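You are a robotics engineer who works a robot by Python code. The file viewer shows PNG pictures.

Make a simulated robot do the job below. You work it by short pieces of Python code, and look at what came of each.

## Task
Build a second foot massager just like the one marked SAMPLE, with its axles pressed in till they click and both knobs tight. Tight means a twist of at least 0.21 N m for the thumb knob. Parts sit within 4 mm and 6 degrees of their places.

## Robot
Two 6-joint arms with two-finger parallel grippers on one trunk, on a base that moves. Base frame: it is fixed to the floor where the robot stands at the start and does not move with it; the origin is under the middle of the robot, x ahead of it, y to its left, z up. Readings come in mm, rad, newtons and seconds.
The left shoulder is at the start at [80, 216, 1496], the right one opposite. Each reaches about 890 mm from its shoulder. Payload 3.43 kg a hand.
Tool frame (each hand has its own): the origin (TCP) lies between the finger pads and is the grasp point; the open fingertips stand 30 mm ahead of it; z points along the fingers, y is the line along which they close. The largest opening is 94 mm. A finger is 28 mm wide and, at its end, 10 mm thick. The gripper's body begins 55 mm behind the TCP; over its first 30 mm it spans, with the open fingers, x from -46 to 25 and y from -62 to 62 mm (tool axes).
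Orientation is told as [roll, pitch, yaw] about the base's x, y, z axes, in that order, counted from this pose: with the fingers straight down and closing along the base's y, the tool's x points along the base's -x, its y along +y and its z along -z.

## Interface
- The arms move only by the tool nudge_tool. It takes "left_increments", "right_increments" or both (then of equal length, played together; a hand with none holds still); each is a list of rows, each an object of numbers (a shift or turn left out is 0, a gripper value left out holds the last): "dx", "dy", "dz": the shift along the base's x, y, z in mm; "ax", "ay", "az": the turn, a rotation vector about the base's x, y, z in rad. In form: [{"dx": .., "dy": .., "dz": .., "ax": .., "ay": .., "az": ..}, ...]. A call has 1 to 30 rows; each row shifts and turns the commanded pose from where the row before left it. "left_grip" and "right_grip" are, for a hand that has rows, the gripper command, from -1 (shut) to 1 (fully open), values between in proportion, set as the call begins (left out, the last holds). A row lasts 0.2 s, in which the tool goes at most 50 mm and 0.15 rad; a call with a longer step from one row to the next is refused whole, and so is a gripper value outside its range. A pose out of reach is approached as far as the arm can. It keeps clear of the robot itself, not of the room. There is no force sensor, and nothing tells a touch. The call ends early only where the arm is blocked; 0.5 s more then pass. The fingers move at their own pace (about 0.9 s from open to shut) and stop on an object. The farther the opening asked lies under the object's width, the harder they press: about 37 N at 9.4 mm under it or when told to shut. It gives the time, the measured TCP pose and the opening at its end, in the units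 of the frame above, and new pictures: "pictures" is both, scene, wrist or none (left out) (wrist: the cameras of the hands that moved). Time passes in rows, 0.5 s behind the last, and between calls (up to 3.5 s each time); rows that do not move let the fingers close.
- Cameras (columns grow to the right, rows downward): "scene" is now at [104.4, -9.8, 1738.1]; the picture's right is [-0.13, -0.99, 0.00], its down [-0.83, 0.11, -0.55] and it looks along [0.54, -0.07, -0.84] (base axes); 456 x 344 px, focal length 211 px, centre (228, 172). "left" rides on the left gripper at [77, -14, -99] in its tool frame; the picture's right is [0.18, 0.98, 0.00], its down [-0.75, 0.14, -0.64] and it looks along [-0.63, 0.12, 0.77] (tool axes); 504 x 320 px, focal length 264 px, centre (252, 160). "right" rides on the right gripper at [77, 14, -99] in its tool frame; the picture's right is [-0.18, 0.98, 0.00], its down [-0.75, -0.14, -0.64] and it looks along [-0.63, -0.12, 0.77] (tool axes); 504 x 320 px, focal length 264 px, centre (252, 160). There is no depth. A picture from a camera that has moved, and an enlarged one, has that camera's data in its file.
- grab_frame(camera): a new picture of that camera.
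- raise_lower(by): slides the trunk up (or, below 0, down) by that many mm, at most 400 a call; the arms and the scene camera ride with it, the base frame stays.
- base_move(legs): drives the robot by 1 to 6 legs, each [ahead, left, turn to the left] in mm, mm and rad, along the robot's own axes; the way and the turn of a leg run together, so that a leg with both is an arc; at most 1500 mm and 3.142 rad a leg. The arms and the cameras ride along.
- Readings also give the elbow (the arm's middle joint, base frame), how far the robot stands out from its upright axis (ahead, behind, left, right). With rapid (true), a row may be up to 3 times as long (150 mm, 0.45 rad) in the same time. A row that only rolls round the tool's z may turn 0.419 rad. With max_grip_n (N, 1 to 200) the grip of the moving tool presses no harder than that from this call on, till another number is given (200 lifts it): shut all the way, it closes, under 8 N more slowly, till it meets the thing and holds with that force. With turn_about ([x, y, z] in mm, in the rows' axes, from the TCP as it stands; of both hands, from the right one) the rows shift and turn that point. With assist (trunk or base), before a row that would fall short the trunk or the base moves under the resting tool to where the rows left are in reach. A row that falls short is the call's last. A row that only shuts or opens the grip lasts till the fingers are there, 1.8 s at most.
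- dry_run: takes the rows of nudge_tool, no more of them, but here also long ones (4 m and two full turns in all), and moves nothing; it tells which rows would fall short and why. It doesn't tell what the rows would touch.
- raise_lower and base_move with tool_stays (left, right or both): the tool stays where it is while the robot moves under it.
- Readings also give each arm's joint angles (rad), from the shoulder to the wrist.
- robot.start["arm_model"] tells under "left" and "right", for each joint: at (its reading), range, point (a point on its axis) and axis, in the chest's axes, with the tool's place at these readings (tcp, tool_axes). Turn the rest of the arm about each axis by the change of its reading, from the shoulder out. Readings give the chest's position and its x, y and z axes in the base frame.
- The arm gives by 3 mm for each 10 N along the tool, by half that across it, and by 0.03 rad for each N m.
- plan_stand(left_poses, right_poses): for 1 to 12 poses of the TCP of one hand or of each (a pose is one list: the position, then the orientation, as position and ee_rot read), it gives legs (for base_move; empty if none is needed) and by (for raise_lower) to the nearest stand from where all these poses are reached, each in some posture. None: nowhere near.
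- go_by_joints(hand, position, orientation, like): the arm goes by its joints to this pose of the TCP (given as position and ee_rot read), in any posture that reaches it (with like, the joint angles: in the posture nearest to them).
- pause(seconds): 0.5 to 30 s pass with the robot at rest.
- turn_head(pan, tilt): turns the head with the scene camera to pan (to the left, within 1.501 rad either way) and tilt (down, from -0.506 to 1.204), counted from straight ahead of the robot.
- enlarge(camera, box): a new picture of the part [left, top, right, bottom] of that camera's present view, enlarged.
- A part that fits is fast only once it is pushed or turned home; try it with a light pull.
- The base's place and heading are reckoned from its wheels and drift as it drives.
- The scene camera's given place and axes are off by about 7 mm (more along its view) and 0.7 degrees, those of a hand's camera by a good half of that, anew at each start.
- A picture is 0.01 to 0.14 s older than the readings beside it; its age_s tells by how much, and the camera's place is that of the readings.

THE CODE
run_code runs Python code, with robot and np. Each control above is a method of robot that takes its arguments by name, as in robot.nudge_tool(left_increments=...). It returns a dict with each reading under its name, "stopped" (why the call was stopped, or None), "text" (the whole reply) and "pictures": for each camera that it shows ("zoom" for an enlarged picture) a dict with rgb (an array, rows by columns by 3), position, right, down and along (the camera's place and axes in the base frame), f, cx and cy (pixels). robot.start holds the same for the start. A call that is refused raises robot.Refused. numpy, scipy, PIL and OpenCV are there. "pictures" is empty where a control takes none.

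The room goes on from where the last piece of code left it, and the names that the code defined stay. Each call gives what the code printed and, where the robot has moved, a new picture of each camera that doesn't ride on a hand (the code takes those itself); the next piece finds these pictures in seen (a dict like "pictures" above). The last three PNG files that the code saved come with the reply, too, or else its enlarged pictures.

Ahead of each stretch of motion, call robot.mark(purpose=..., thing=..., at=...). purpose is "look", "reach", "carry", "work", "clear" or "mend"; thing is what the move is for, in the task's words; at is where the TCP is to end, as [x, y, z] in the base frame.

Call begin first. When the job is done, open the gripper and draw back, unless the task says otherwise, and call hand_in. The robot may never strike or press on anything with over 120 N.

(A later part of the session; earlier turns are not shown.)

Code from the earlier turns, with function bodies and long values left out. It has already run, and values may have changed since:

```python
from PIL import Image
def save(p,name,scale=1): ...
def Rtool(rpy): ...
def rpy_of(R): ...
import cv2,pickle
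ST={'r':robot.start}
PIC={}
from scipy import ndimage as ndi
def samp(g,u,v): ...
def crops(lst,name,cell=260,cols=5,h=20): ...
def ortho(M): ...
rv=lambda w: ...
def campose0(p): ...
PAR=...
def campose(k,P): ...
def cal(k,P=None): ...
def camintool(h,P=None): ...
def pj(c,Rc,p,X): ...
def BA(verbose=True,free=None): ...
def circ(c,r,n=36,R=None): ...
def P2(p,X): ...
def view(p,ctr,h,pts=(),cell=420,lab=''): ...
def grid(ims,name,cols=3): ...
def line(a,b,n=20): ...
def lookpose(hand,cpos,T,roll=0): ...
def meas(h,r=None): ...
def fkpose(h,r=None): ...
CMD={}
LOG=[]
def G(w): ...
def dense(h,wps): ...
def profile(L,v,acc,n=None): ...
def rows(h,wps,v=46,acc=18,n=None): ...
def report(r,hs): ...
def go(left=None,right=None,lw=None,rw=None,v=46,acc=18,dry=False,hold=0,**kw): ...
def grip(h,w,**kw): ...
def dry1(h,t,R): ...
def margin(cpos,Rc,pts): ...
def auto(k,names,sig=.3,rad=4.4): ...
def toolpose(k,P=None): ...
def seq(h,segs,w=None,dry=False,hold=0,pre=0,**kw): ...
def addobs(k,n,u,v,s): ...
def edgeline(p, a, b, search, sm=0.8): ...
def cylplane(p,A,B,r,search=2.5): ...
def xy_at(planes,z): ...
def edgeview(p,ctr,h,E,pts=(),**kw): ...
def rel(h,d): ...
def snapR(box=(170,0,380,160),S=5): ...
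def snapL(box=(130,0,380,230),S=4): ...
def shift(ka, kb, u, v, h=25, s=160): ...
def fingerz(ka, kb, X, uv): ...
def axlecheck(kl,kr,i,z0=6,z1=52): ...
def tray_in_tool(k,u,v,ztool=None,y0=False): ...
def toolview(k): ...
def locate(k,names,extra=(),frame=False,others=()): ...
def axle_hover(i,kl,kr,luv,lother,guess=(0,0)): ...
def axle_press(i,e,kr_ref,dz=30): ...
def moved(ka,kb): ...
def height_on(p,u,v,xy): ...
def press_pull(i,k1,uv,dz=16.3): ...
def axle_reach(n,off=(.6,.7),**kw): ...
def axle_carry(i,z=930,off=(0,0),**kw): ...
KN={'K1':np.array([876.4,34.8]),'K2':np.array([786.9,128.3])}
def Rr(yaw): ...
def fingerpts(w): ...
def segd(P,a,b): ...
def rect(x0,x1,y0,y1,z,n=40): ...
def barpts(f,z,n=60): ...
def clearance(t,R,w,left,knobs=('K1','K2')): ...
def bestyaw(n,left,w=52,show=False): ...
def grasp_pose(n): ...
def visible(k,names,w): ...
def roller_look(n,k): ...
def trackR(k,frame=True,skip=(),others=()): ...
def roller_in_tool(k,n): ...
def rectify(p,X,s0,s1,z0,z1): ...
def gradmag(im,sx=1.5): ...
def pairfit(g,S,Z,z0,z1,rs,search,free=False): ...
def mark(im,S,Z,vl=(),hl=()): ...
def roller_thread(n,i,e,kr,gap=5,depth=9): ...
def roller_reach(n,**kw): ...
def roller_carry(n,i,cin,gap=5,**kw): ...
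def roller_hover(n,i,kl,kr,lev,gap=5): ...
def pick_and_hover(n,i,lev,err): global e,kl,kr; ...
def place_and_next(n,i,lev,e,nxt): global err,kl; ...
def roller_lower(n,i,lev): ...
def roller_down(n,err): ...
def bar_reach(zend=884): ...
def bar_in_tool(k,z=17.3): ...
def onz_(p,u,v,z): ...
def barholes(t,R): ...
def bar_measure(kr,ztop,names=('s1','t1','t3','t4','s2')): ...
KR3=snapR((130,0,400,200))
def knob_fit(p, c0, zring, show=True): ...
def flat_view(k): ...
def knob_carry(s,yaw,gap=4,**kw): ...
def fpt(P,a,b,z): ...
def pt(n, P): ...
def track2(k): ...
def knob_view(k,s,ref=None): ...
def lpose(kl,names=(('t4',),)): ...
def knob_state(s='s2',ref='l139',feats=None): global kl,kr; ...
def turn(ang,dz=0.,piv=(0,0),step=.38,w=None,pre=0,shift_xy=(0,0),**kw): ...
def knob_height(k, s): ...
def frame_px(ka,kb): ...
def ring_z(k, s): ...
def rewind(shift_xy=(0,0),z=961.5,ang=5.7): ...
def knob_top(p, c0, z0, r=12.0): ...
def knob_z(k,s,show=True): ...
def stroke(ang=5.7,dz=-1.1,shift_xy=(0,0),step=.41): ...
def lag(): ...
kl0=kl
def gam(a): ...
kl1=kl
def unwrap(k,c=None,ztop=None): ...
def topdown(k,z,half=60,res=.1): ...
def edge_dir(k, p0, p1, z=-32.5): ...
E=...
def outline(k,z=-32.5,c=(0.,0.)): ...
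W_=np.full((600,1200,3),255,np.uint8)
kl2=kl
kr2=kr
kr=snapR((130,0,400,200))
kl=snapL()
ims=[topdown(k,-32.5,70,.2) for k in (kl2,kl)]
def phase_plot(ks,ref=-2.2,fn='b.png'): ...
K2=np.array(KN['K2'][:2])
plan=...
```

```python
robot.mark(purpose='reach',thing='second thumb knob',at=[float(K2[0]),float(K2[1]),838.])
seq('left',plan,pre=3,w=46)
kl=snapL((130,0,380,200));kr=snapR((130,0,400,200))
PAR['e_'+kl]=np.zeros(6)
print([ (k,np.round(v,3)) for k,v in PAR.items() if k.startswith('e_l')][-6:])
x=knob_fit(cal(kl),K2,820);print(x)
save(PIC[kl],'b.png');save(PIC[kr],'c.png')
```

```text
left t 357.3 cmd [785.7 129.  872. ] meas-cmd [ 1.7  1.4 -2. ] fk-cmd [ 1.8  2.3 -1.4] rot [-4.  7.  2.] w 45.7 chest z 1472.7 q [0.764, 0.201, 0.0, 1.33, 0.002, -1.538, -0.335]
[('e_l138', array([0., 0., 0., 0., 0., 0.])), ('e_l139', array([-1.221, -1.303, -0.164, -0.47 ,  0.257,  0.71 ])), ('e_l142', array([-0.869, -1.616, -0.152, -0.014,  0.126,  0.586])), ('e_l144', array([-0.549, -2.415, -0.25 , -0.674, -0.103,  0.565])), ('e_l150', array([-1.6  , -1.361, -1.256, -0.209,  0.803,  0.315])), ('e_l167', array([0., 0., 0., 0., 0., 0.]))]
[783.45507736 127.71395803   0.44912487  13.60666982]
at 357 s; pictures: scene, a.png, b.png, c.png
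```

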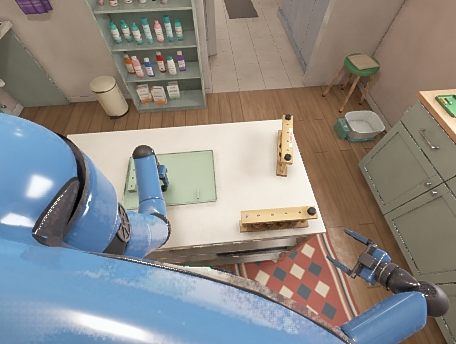

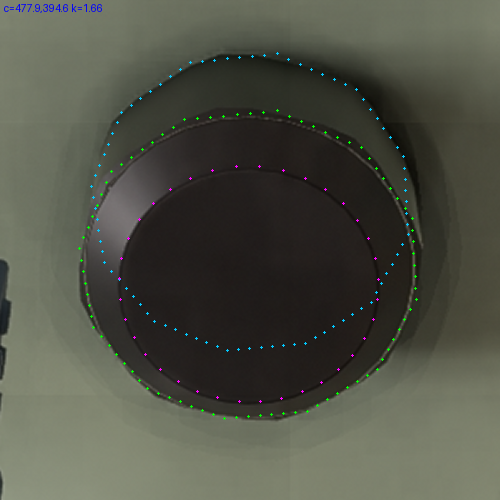

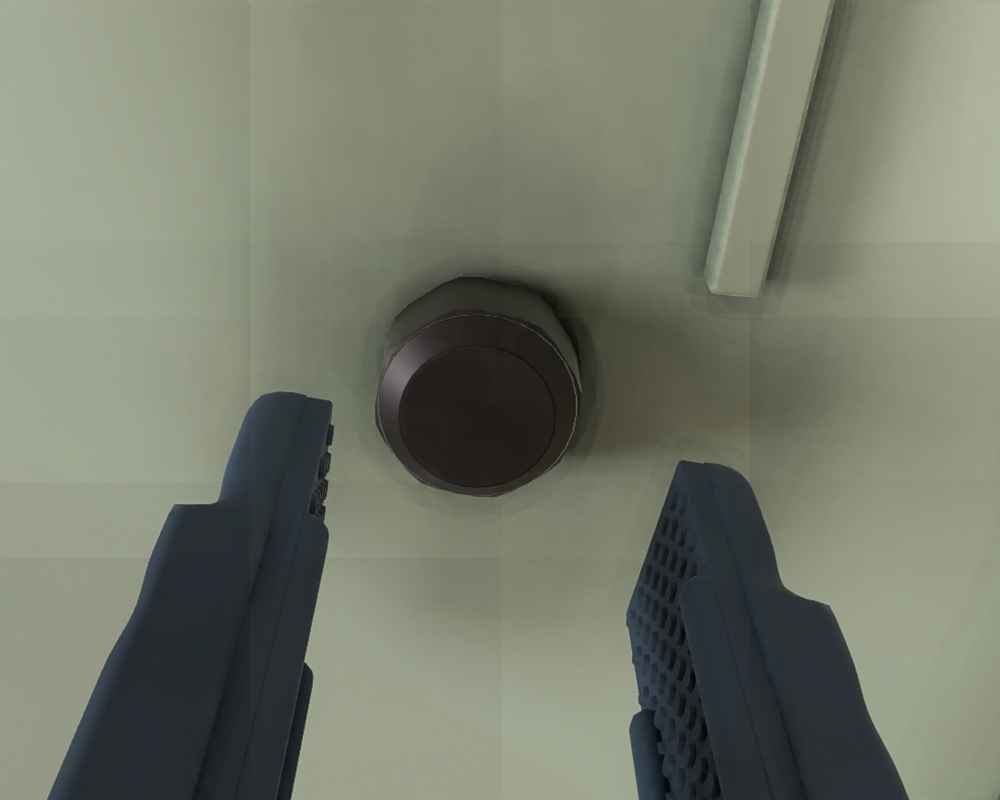

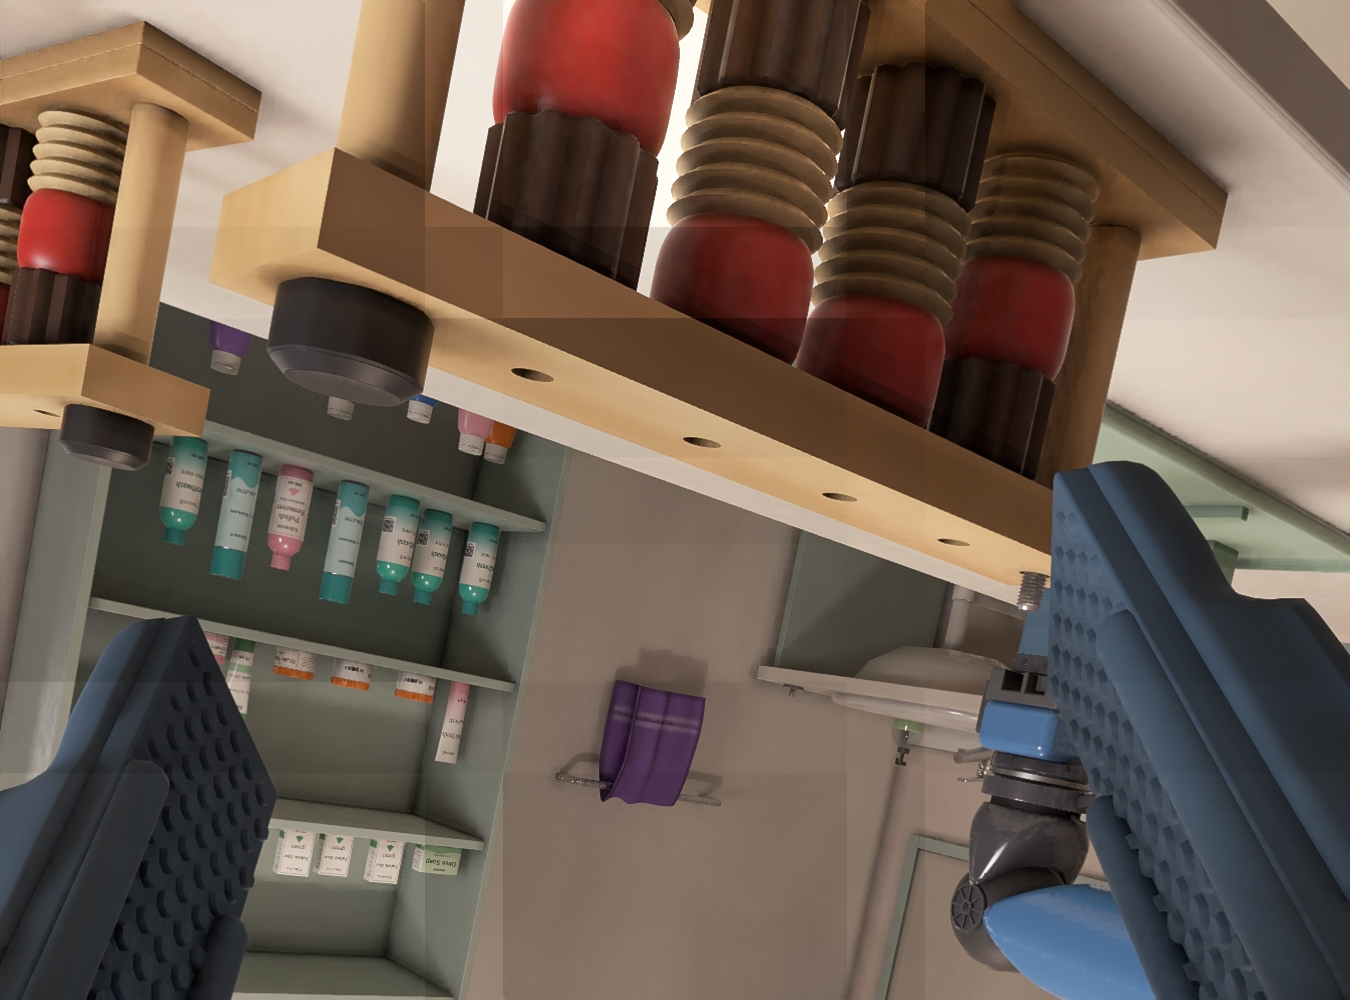

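```python
tp,tR=toolpose(kl);print('tool',np.round(tp,1),np.round(rpy_of(tR),3),'cmd',CMD['left'][0])
for z in (821,822,823,824,825):
    c=knob_top(cal(kl),[783.5+(823-z)*.5,127.7],z);print(z,np.round(c,2))
# the same fit on the seated knob 1 (top 17.2 above bar) and the held one, for the radius
for k in ('l158','l164'):
    for z in (-15.5,-14.5):
        print(k,z,np.round(knob_top(flat_view(k),[1,0],z),2))
c=knob_top(cal(kl),[783.5,127.7],823)
grid([view(cal(kl),[c[0],c[1],815],24,[circ([c[0],c[1],823],c[2]),circ([c[0],c[1],820],15.5),circ([c[0],c[1],806],16)],cell=600)],'a.png')
```

```text
tool [787.2 130.2 870.7] [-0.004  0.006 -0.098] cmd [785.7 129.  872. ]
821 [784.87 127.64  12.13]
822 [784.2  127.79  12.21]
823 [783.67 127.76  12.12]
824 [783.15 127.73  12.04]
825 [782.63 127.7   11.96]
l158 -15.5 [ 0.95  0.33 12.02]
l158 -14.5 [ 0.26  0.2  11.91]
l164 -15.5 [ 2.48  0.57 12.11]
l164 -14.5 [ 1.76  0.43 12.  ]
at 357 s; pictures: a.png
```

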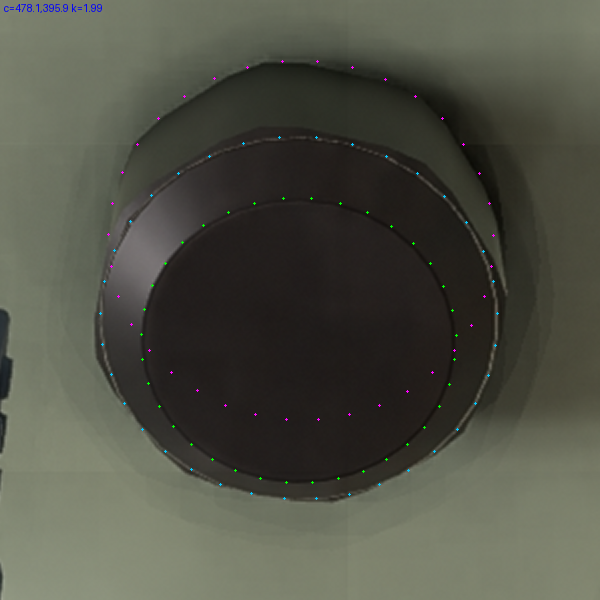

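```python
robot.mark(purpose='reach',thing='second thumb knob',at=[783.3,127.7,838.5])
seq('left',[([(np.array([782.0,126.8,838.3]),None)],16,9)])
grip('left',0,max_grip_n=22)
k0=snapL();tv=flat_view(k0)
for z in (-16.5,-15.5,-14.5,-13.5): print(z,np.round(knob_top(tv,[1,0],z),2))
print(np.round(toolpose(k0)[0],1))
save(PIC[k0],'b.png')
```

```text
left t 358.5 cmd [782.  126.8 838.3] meas-cmd [ 1.1  0.6 -0.7] fk-cmd [1.8 0.1 0.6] rot [-4.  4. -2.] w 45.7 chest z 1472.7 q [0.756, 0.206, 0.0, 1.222, 0.002, -1.433, -0.33]
left t 359.6 cmd [782.  126.8 838.3] meas-cmd [ 1.4  0.5 -0.5] fk-cmd [2.4 0.4 0.9] rot [-3.  6. -2.] w 30.7 chest z 1472.7 q [0.756, 0.208, 0.0, 1.22, 0.002, -1.433, -0.328]
-16.5 [ 1.27  0.37 12.05]
-15.5 [ 0.44  0.4  12.02]
-14.5 [-0.14  0.1  11.84]
-13.5 [-0.97  0.13 11.81]
[783.2 126.8 837.9]
at 360 s; pictures: scene, b.png
```

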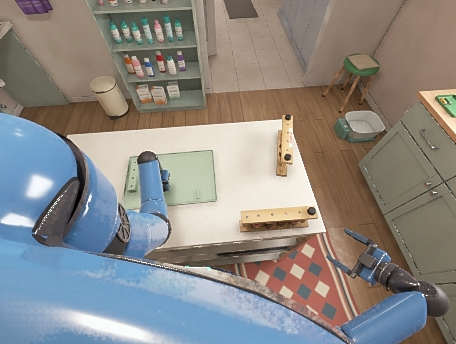

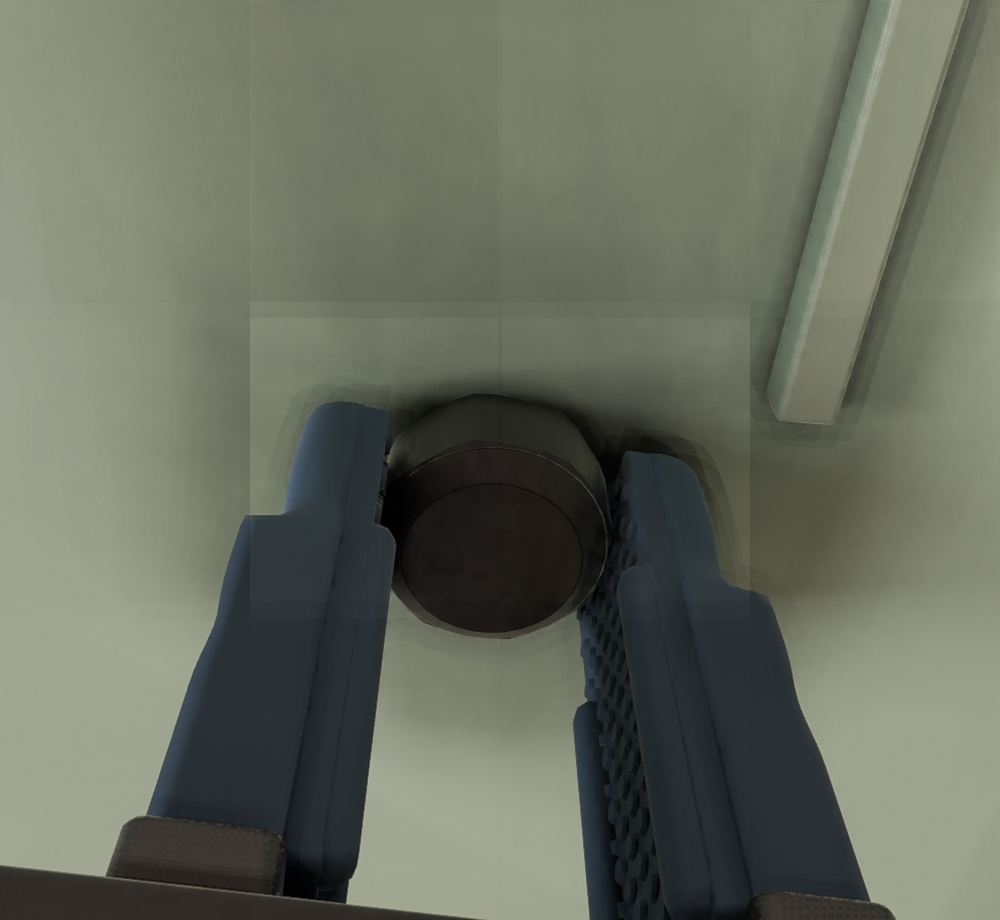

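```python
c=knob_top(tv,[.4,.3],-15.3);print(c)
KIN=np.array([-c[0],c[1],32.3])
track2(kr);print(frame_px(KR3,kr), pt('s1',PAR),pt('s2',PAR))
def knob_carry2(s,yaw,gap=4,off=(0,0,0),**kw):
    p=CMD['left'][0];y0=rpy_of(CMD['left'][1])[2];R=Rtool([0,0,yaw]);c=pt(s,PAR)+[0,0,gap]-R@KIN-[1.5,-.7,1.0]+off
    robot.mark(purpose='carry',thing='second knob onto the near stud',at=list(map(float,c)))
    a=p+[0,0,35];b=c+[65,45,14];m=np.array([735.,-45,965])
    print(np.round(c,1))
    return seq('left',[([(a,None)],22,16),([(m,[0,0,y0+(yaw-y0)*.48]),(b,[0,0,yaw-.2]),(c+[0,0,11],R)],46,15),([(c,None)],6,5)],**kw)
knob_carry2('s1',1.85,off=np.array([0,1.5,0]),dry=True)
```

```text
[ 0.29475178  0.37593187 11.9992599 ]
rms 0.65 big []
{'sample': [-0.1, -0.1], 'far_end': [11.9, 0.9], 'near_end': [0.7, 1.9]} [ 563.92890403 -236.44338993  941.83144847] [ 561.02890946 -488.69580416  941.83144847]
[ 562.9 -234.4  977.1]
24 rows (not moved): every row is in reach
at 360 s; pictures: scene
```

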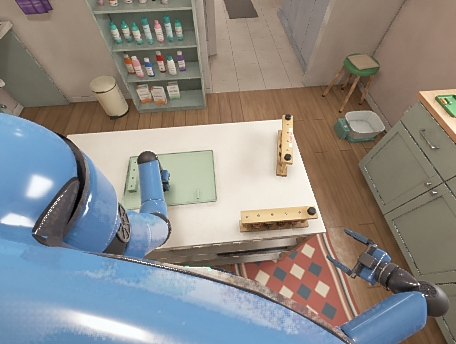

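```python
knob_carry2('s1',1.85,off=np.array([.6,2.0,0]))
kr0=kr
kr=snapR((130,0,400,200));kl=snapL((60,0,440,320),4)
PAR['e_'+kl]=np.zeros(6)
p=cal(kl);im=p['rgb'].copy()
for n in ['s1','u1','u2','u3','u4','d1m','d1p','d2m','d2p','c1m','c1p','c2m','c2p']:
    try:
        q=P2(p,pt(n,PAR));print(n,np.round(q));cv2.circle(im,tuple(int(v) for v in q),4,(0,255,0),1)
    except Exception as e: print(n,e)
Image.fromarray(im).save('b.png')
im=knob_view(kr,'s1');Image.fromarray(np.asarray(im)).save('c.png')
```

```text
[ 563.5 -233.9  977.1]
left t 364.7 cmd [ 563.5 -233.9  977.1] meas-cmd [ 1.9 -1.2 -0.7] fk-cmd [ 1.7 -0.4 -1.1] rot [-0. -2.  1.] w 30.7 chest z 1472.7 q [-0.428, -0.058, 0.0, 1.972, -0.002, -1.915, 2.808]
s1 [783. 481.]
u1 [943. 167.]
u2 [1235. -328.]
u3 [ 1760. -1217.]
u4 [ 2977. -3278.]
d1m [851. 597.]
d1p [581. 482.]
d2m [ 10834. -13391.]
d2p [  93225. -197777.]
c1m [826. 333.]
c1p [645. 242.]
c2m [ 2350. -2300.]
c2p [ 2072. -3016.]
rms 0.85 big []
at 365 s; pictures: scene, b.png, c.png
```

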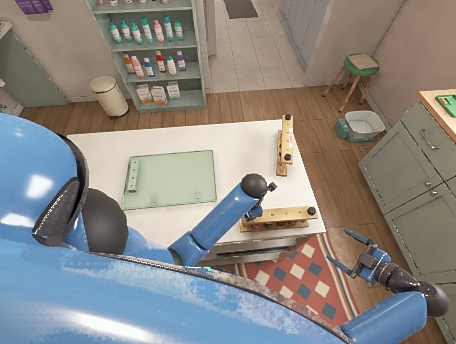

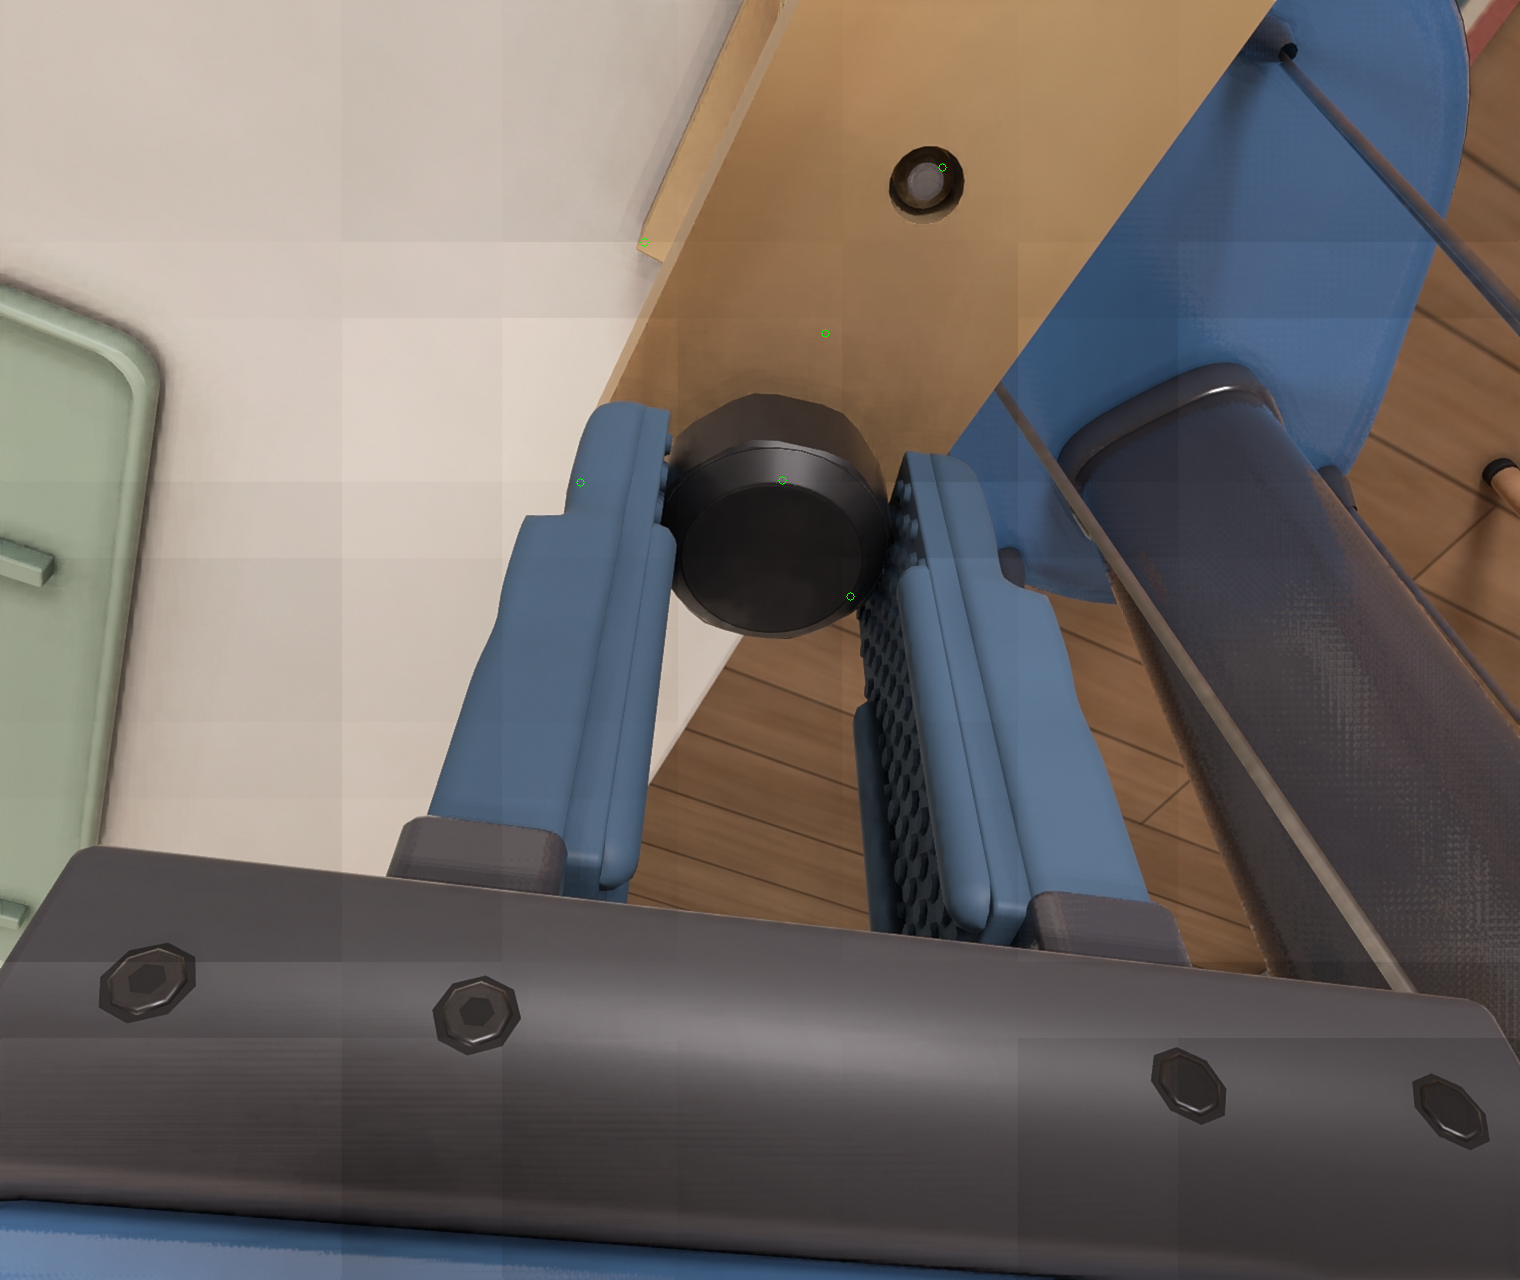

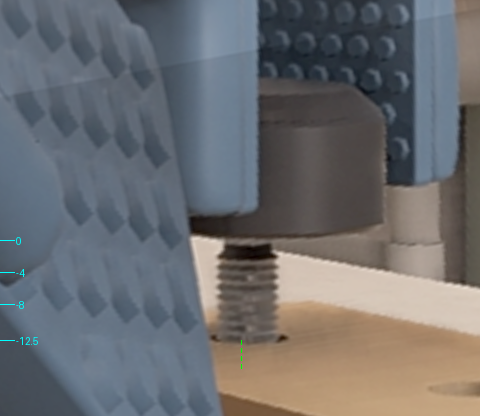

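```python
locate(kl,['u1'],[('c1p',637.,249.,1.)])
tp,tR=toolpose(kl);kb=tp+tR@KIN
print('left cam: knob bottom - stud',np.round(kb-pt('s1',PAR),2),np.round(PAR['e_'+kl],2))
p=cal(kl);im=p['rgb'].copy()
for a,b in (('d1m','d2m'),('d1p','d2p')):
    A,B=pt(a,PAR),pt(b,PAR)
    for q in P2(p,line(A,A+(B-A)*.35,30)): cv2.circle(im,tuple(int(round(v)) for v in q),1,(0,255,0),-1)
Image.fromarray(im[:660,500:1400]).save('b.png')
# right camera: fit the stud's outline and the knob's
p=cal(kr);T=pt('s1',PAR);_,eR,_,_=rectify(p,T,-1,1,-1,1);print('eR',eR,'dist',np.linalg.norm(T-p['position']))
L=np.log(p['rgb'].astype(float)+15);g=np.sqrt(np.sqrt(sum(ndi.gaussian_gradient_magnitude(L[...,c],.9)**2 for c in range(3))))
v=np.array([-eR[1],eR[0],0]);v*=np.sign(v@(T-p['position']))
def kp(z,s0):
    A=circ(T+s0*eR+[0,0,z],12,120);B=circ(T+s0*eR+[0,0,z-3.2],15.6,120);C=circ(T+s0*eR+[0,0,z-17],15.7,120)
    return np.vstack([A[(A-T)@eR>4],B[((B-T)@eR>4)&((B-T)@v<0)],C[((C-T)@eR>0)&((C-T)@v<0)]])
def sc(z,s0): Q=P2(p,kp(z,s0));return samp(g,Q[:,0],Q[:,1]).mean()
b=max((sc(z,s0),z,s0) for z in np.arange(17,25,.1) for s0 in np.arange(-2,4,.1));print(b)
st=np.vstack([line(T+s*eR+[0,0,-2],T+s*eR+[0,0,-12],8) for s in (-4,4)])
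grid([view(p,T+[0,0,5],26,[kp(b[1],b[2]),st],cell=700)],'a.png')
```

```text
rms 0.4 big []
left cam: knob bottom - stud [ 0.15 -1.22  2.75] [-0.85 -2.34 -0.11 -0.21  0.38  0.3 ]
eR [ 0.8152123  -0.57916224  0.        ] dist 460.4520875543011
(np.float64(0.41939623410679394), np.float64(19.20000000000003), np.float64(2.5000000000000036))
at 365 s; pictures: b.png, a.png
```

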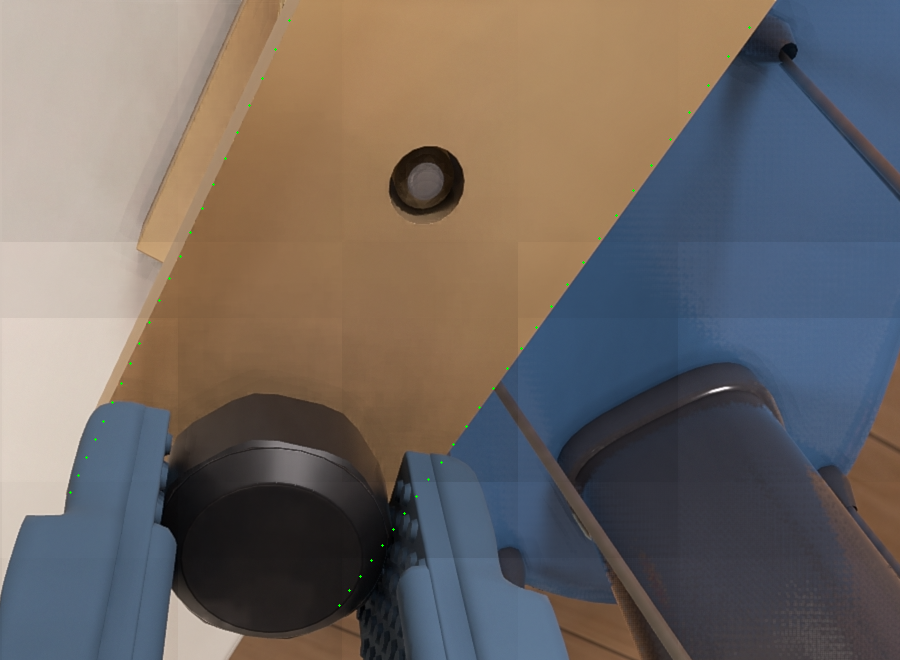

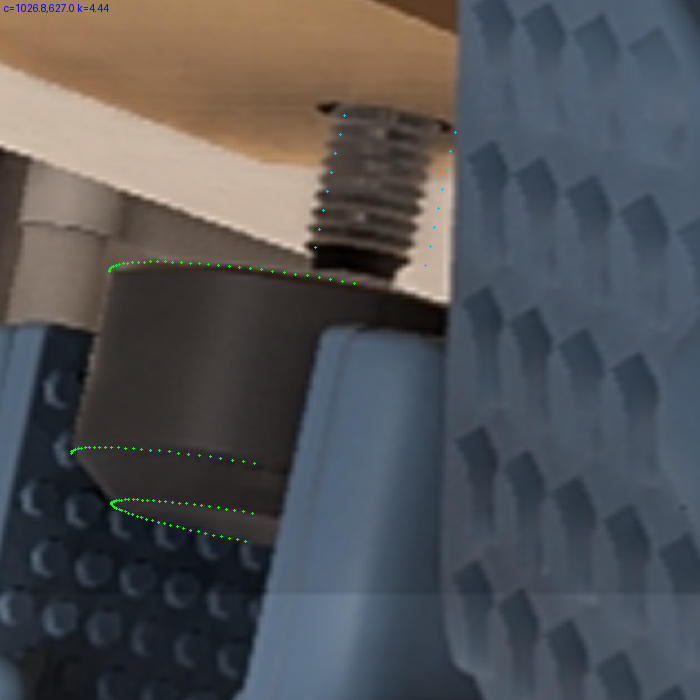

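```python
kl_h=kl;kr_h=kr
tgt=rel('left',[-.5,1.4,-12.0])
robot.mark(purpose='carry',thing='second knob onto the near stud',at=list(map(float,tgt)))
seq('left',[([(rel('left',[-.5,1.4,-.3]),None)],3,3),([(tgt,None)],4,3)])
kr=snapR((230,0,400,200));
kr=snapR((130,0,400,200));kl=snapL()
def knob_z1(k,show=True):
    track2(k);p=cal(k);T=pt('s1',PAR);_,eR,_,_=rectify(p,T,-1,1,-1,1)
    L=np.log(p['rgb'].astype(float)+15);g=np.sqrt(np.sqrt(sum(ndi.gaussian_gradient_magnitude(L[...,c],.9)**2 for c in range(3))))
    v=np.array([-eR[1],eR[0],0]);v*=np.sign(v@(T-p['position']))
    def kp(z,s0):
        A=circ(T+s0*eR+[0,0,z],12,120);B=circ(T+s0*eR+[0,0,z-3.2],15.6,120);C=circ(T+s0*eR+[0,0,z-17],15.7,120)
        return np.vstack([A[(A-T)@eR>4],B[((B-T)@eR>4)&((B-T)@v<0)],C[((C-T)@eR>0)&((C-T)@v<0)]])
    def sc(z,s0): Q=P2(p,kp(z,s0));return samp(g,Q[:,0],Q[:,1]).mean()
    b=max((sc(z,s0),z,s0) for z in np.arange(3,20,.05) for s0 in np.arange(-.4,2.6,.2))
    if show: grid([view(p,T+[0,0,0],26,[kp(b[1],b[2])],cell=600)],'a.png')
    return round(b[1],2),round(b[2],1)
print(knob_z1(kr),frame_px(kr_h,kr),knob_top(flat_view(kl),[.3,.3],-15.3))
save(PIC[kl],'b.png')
```

```text
left t 366.3 cmd [ 563.  -232.5  965.1] meas-cmd [ 2.2 -0.6  2.3] fk-cmd [ 0.8 -0.8  1.3] rot [-2. -5.  1.] w 30.7 chest z 1472.1 q [-0.426, -0.068, 0.0, 1.953, -0.002, -1.883, 2.806]
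rms 0.57 big []
(np.float64(9.85), np.float64(1.0)) {'sample': [-1.0, -1.6], 'far_end': [-2.2, -2.4], 'near_end': [0.3, -0.8]} [ 0.19085744  0.15658204 12.10818098]
at 366 s; pictures: scene, a.png, b.png
```

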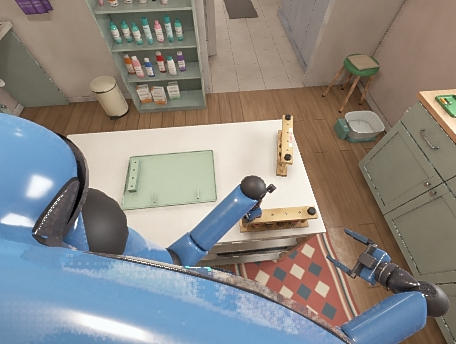

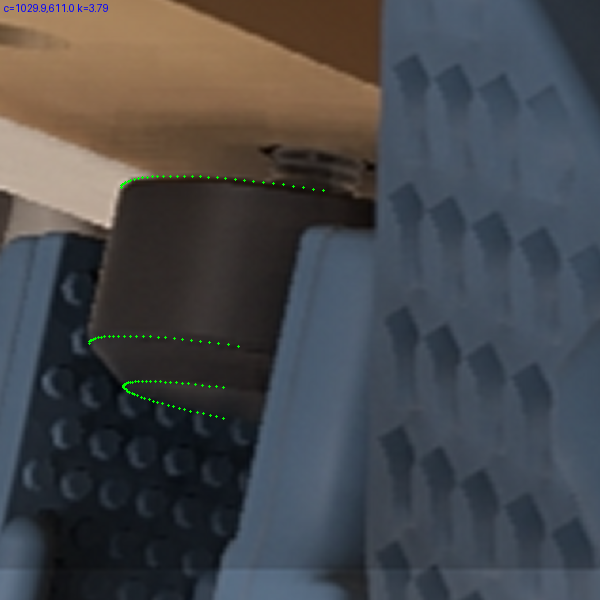

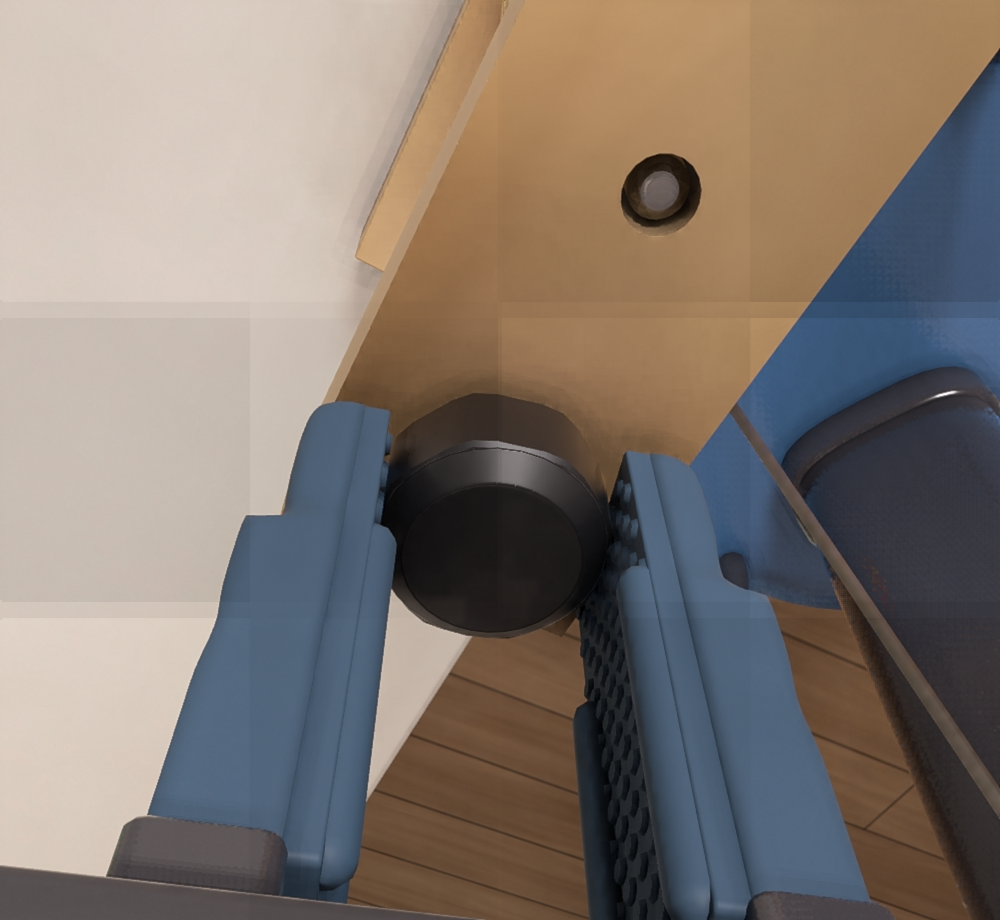

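```python
kr_s=kr
robot.mark(purpose='work',thing='screw the second knob down',at=list(map(float,rel('left',[0,0,-1.1]))))
turn(-5.65,dz=-1.1,piv=(-.25,.25),step=.41)
kr=snapR((130,0,400,200));kl=snapL()
print(knob_z1(kr),frame_px(kr_s,kr),knob_top(flat_view(kl),[.3,.3],-15.3))
save(PIC[kl],'b.png')
```

```text
left t 370.1 cmd [ 563.  -232.3  964. ] meas-cmd [ 1.1 -1.6  1. ] fk-cmd [ 0.4 -1.6  1.3] rot [-6.  3.  3.] w 30.3 chest z 1472.0 q [-0.424, -0.068, 0.0, 1.95, 0.005, -1.881, -2.845]
rms 0.5 big []
(np.float64(8.75), np.float64(0.4)) {'sample': [0.9, 1.2], 'far_end': [2.0, 4.6], 'near_end': [1.8, 0.4]} [ 0.50718106  0.43387262 12.04458118]
at 370 s; pictures: scene, a.png, b.png
```

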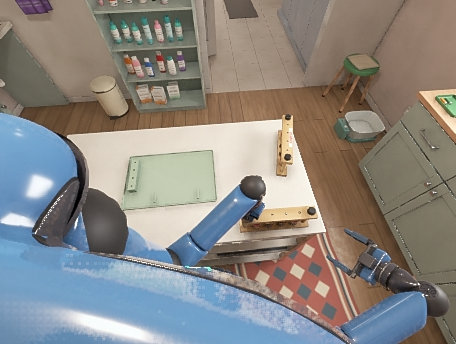

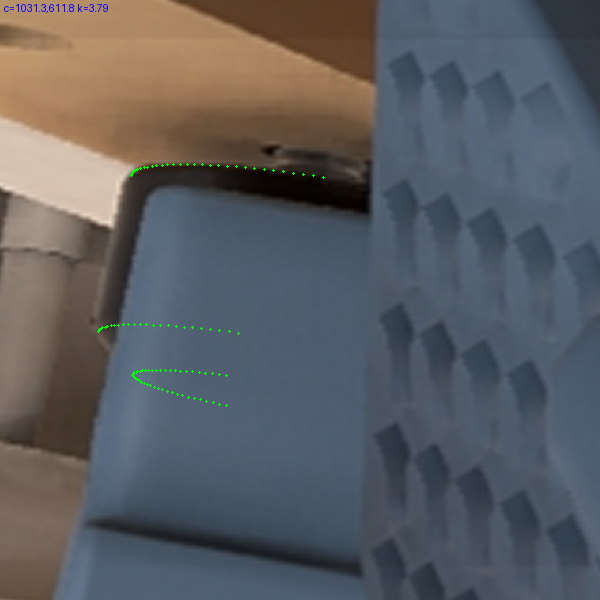

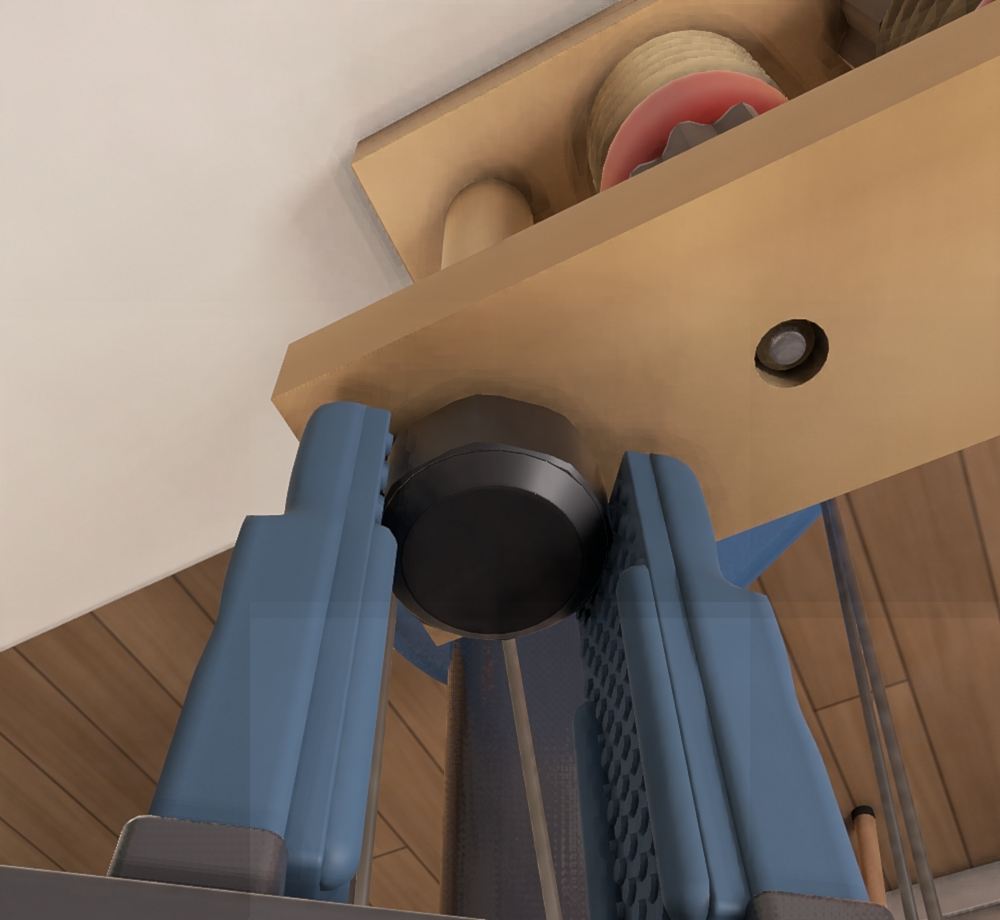

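```python
zprev=8.75
for i,z in enumerate((965.0,964.3,963.6)):
    rewind(z=z,ang=5.5)
    kr=snapR((130,0,400,200));kl=snapL()
    kz=knob_z1(kr);ct=knob_top(flat_view(kl),[.3,.3],-15.3);fp=frame_px(kr_s,kr)
    print('open',i,kz,np.round(ct,1),fp)
    if i>0 and not(.7<zprev-kz[0]<1.6): print('unexpected advance');break
    if np.abs(fp['near_end']).max()>10 or abs(ct[1])>2: print('frame moved');break
    zprev=kz[0]
    stroke(5.5,dz=-2.3)
kr=snapR((130,0,400,200));kl=snapL()
print(knob_z1(kr),frame_px(kr_s,kr),knob_top(flat_view(kl),[.3,.3],-15.3))
save(PIC[kl],'b.png')
```

```text
left t 374.3 cmd [ 563.  -232.3  965. ] meas-cmd [ 1.3 -0.3 -0.5] fk-cmd [ 1.9  0.  -0.1] rot [2. 0. 6.] w 43.1 chest z 1473.6 q [-0.426, -0.068, 0.0, 1.944, -0.002, -1.88, 2.66]
rms 0.49 big []
open 0 (np.float64(8.6), np.float64(1.2)) [ 1.4  0.6 12. ] {'sample': [1.1, 1.8], 'far_end': [3.1, 3.2], 'near_end': [2.3, 1.3]}
left t 375.2 cmd [ 563.  -232.3  965. ] meas-cmd [ 1.2  0.1 -0.2] fk-cmd [2.1 0.7 0. ] rot [ 2.  1. -1.] w 31.0 chest z 1473.7 q [-0.424, -0.068, 0.0, 1.944, -0.002, -1.881, 2.651]
left t 378.6 cmd [ 563.  -232.3  962.7] meas-cmd [ 0.1  1.3 -0.3] fk-cmd [1.3 2.1 1.1] rot [6. 3. 2.] w 31.0 chest z 1473.2 q [-0.426, -0.07, 0.0, 1.943, -0.002, -1.88, -2.845]
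left t 382.6 cmd [ 563.  -232.3  964.3] meas-cmd [ 1.4 -1.  -1.5] fk-cmd [ 1.7 -2.  -0.9] rot [ 5. -0.  9.] w 42.7 chest z 1473.0 q [-0.429, -0.066, 0.0, 1.939, -0.002, -1.874, 2.665]
rms 0.48 big []
open 1 (np.float64(7.65), np.float64(0.8)) [ 0.9  2.6 12. ] {'sample': [1.0, 1.7], 'far_end': [14.9, 6.8], 'near_end': [4.8, 3.4]}
frame moved
rms 0.48 big []
(np.float64(7.65), np.float64(0.8)) {'sample': [1.0, 1.7], 'far_end': [14.9, 6.8], 'near_end': [4.8, 3.4]} [ 0.93821831  2.62294241 12.05353412]
at 383 s; pictures: scene, a.png, b.png
```

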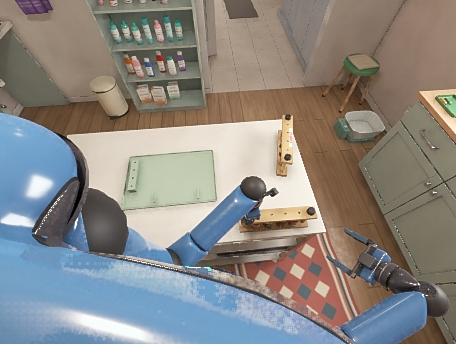

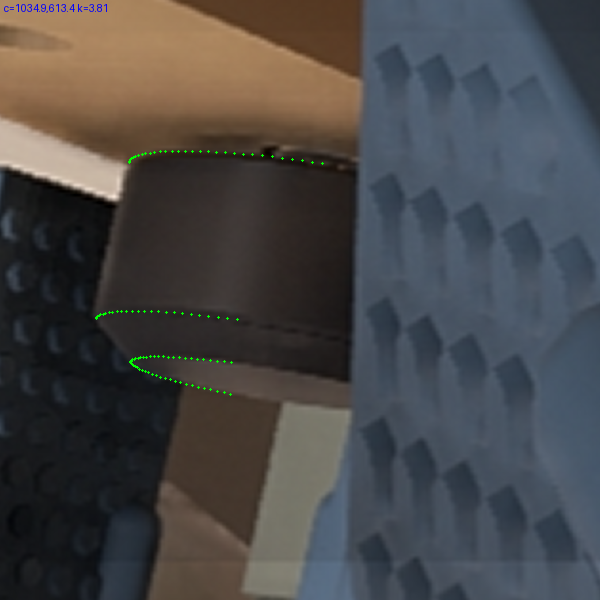

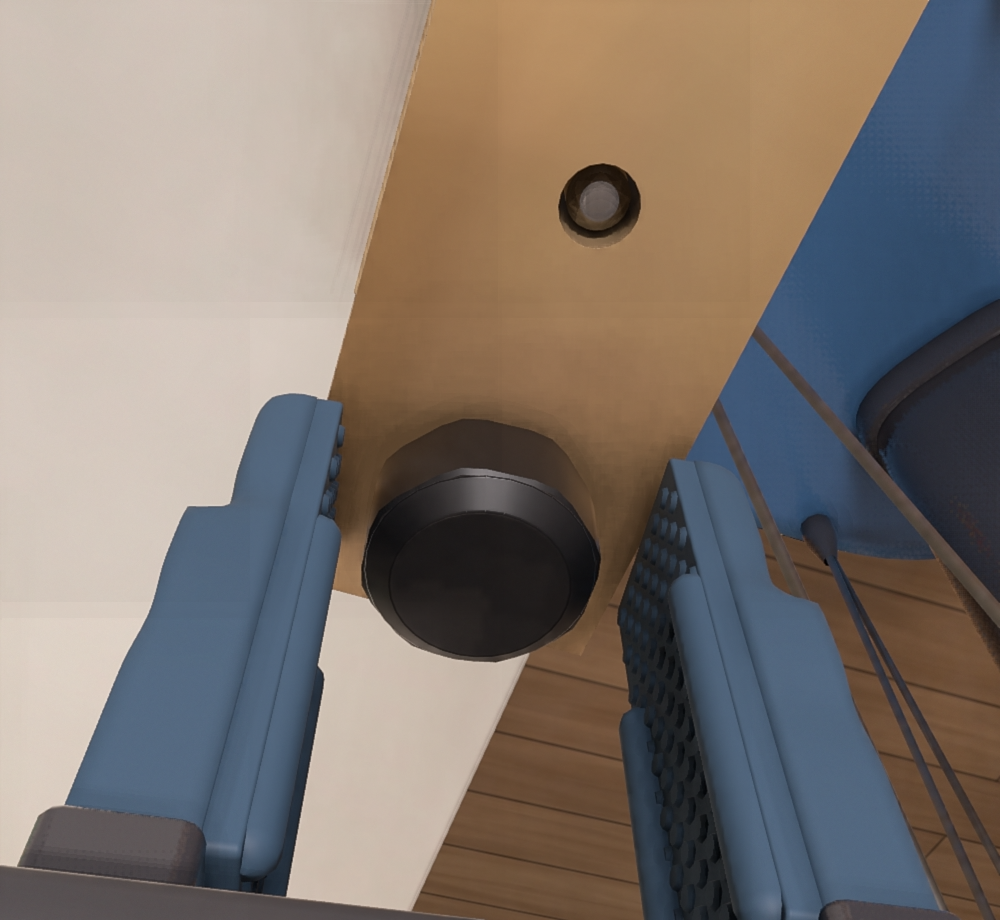

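```python
def knob_in_hand(k,zt):
    tv=flat_view(k);L=np.log(tv['rgb'].astype(float)+15);g=np.sqrt(np.sqrt(sum(ndi.gaussian_gradient_magnitude(L[...,c],1.)**2 for c in range(3))))
    def pts(x): return np.vstack([circ([x[0],x[1],x[2]],12,90),circ([x[0],x[1],x[2]-3.05],15.3,90)])
    def sc(x): Q=P2(tv,pts(x));return samp(g,Q[:,0],Q[:,1]).mean()
    b=max((sc([x,y,zt]),x,y) for x in np.arange(-5,5,.2) for y in np.arange(-4,4,.2))
    from scipy.optimize import minimize
    x0=np.array([b[1],b[2],zt]);x=minimize(lambda x:-sc(x),x0,method='Nelder-Mead',options=dict(initial_simplex=np.vstack([x0,x0+np.diag([.2,.2,.5])]))).x
    grid([view(tv,[x[0],x[1],x[2]-4],24,[pts(x)],cell=500)],'c.png')
    return np.array([b[1],b[2],zt]),x
for k,zt in ((k0,-15.3),('l158',-15.5),(kl,-13.8)):
    print(k,np.round(knob_in_hand(k,zt),2).tolist())
tp,tR=toolpose(kl) if 'e_'+kl in PAR else (None,None)
print(CMD['left'][1])
```

```text
l169 [[0.4, 0.2, -15.3], [0.31, 0.24, -15.19]]
l158 [[1.0, 0.2, -15.5], [0.21, 0.21, -14.38]]
l182 [[3.8, -0.8, -13.8], [2.44, -1.03, -12.15]]
[[ 0.12884449 -0.99166481  0.        ]
 [-0.99166481 -0.12884449  0.        ]
 [ 0.          0.         -1.        ]]
at 383 s; pictures: c.png
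```

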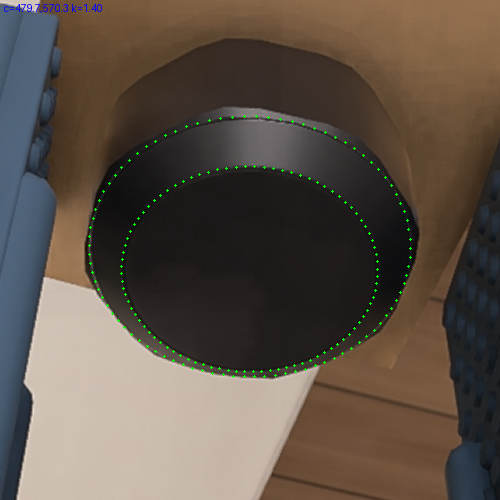

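```python
def centre_shift(k,kz):
    r=ST['r'];zt=941.83+kz-.5*(meas('left',r)[0][2]+fkpose('left',r)[0][2])
    a,b=knob_in_hand(k,zt);c=.5*(a+b);d=CMD['left'][1]@np.array([-(c[0]-.2),c[1]-.25,0])
    e=.5*(meas('left',r)[0]+fkpose('left',r)[0])-CMD['left'][0]-[1.4,-.4,0]
    print('in hand',np.round(a,1),np.round(b,1),'d',np.round(d,1),'pose err',np.round(e,1))
    return d[:2],e[:2]
d,e=centre_shift(kl,7.65)
kr_s=kr
stroke(5.5,dz=-2.4,shift_xy=d+e)
rewind(z=963.8,ang=5.5)
kr=snapR((130,0,400,200));kl=snapL()
kz=knob_z1(kr);print(kz,frame_px(kr_s,kr));d,e=centre_shift(kl,kz[0])
if .7<7.65-kz[0]<1.6 and np.hypot(*(d+e))<4:
    kr_s=kr
    stroke(5.5,dz=-2.4,shift_xy=(d+e) if np.hypot(*(d+e))>.7 else (0,0))
    rewind(z=963.4,ang=5.5)
    kr=snapR((130,0,400,200));kl=snapL()
    kz=knob_z1(kr);print(kz,frame_px(kr_s,kr));d,e=centre_shift(kl,kz[0])
save(PIC[kl],'b.png')
```

```text
in hand [  3.6  -0.8 -13.6] [  2.6  -0.9 -12.4] d [0.7 3.  0. ] pose err [ 0.2 -1.1 -1.2]
left t 383.4 cmd [ 563.9 -230.4  964.3] meas-cmd [ 1.2 -1.3 -1.2] fk-cmd [ 1.4 -0.7 -0.8] rot [3. 0. 3.] w 30.7 chest z 1473.0 q [-0.422, -0.072, 0.0, 1.946, -0.002, -1.876, 2.651]
left t 386.8 cmd [ 563.9 -230.4  961.9] meas-cmd [ 1.3 -1.1 -0.5] fk-cmd [ 0.9 -0.8  0.3] rot [1. 2. 2.] w 30.3 chest z 1473.1 q [-0.421, -0.072, 0.0, 1.941, 0.0, -1.873, -2.848]
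left t 391.1 cmd [ 563.9 -230.4  963.8] meas-cmd [ 0.1 -0.6 -2.7] fk-cmd [ 0.8 -0.1 -2.7] rot [0. 0. 2.] w 43.4 chest z 1473.0 q [-0.421, -0.075, 0.0, 1.941, 0.0, -1.868, 2.649]
rms 0.5 big []
(np.float64(6.55), np.float64(0.8)) {'sample': [-0.1, -0.0], 'far_end': [0.3, 1.0], 'near_end': [0.0, 0.1]}
in hand [  0.4   0.2 -12.7] [ -0.3   0.1 -11.8] d [ 0.1 -0.1  0. ] pose err [-0.9  0.1 -2.7]
left t 392.4 cmd [ 563.1 -230.5  963.8] meas-cmd [ 0.8 -0.6 -3. ] fk-cmd [ 2.1  0.4 -2.7] rot [0. 0. 3.] w 31.3 chest z 1473.1 q [-0.421, -0.075, 0.0, 1.941, -0.002, -1.868, 2.653]
left t 395.8 cmd [ 563.1 -230.5  961.4] meas-cmd [ 1.9 -0.4 -2.3] fk-cmd [-0.6 -0.7 -1.3] rot [3. 1. 2.] w 31.3 chest z 1473.3 q [-0.422, -0.077, 0.0, 1.939, 0.002, -1.866, -2.847]
left t 400.2 cmd [ 563.1 -230.5  963.4] meas-cmd [ 2.4 -2.2 -2.5] fk-cmd [ 1.  -1.  -2.5] rot [2. 2. 6.] w 43.0 chest z 1473.1 q [-0.422, -0.072, 0.0, 1.937, 0.0, -1.871, 2.656]
rms 0.45 big []
(np.float64(5.25), np.float64(0.0)) {'sample': [0.1, 0.1], 'far_end': [4.9, 1.5], 'near_end': [3.7, 0.6]}
in hand [  2.8   0.8 -13.8] [  1.2   0.5 -12. ] d [-0.6  1.7  0. ] pose err [ 0.3 -1.2 -2.5]
at 400 s; pictures: scene, a.png, c.png, b.png
```

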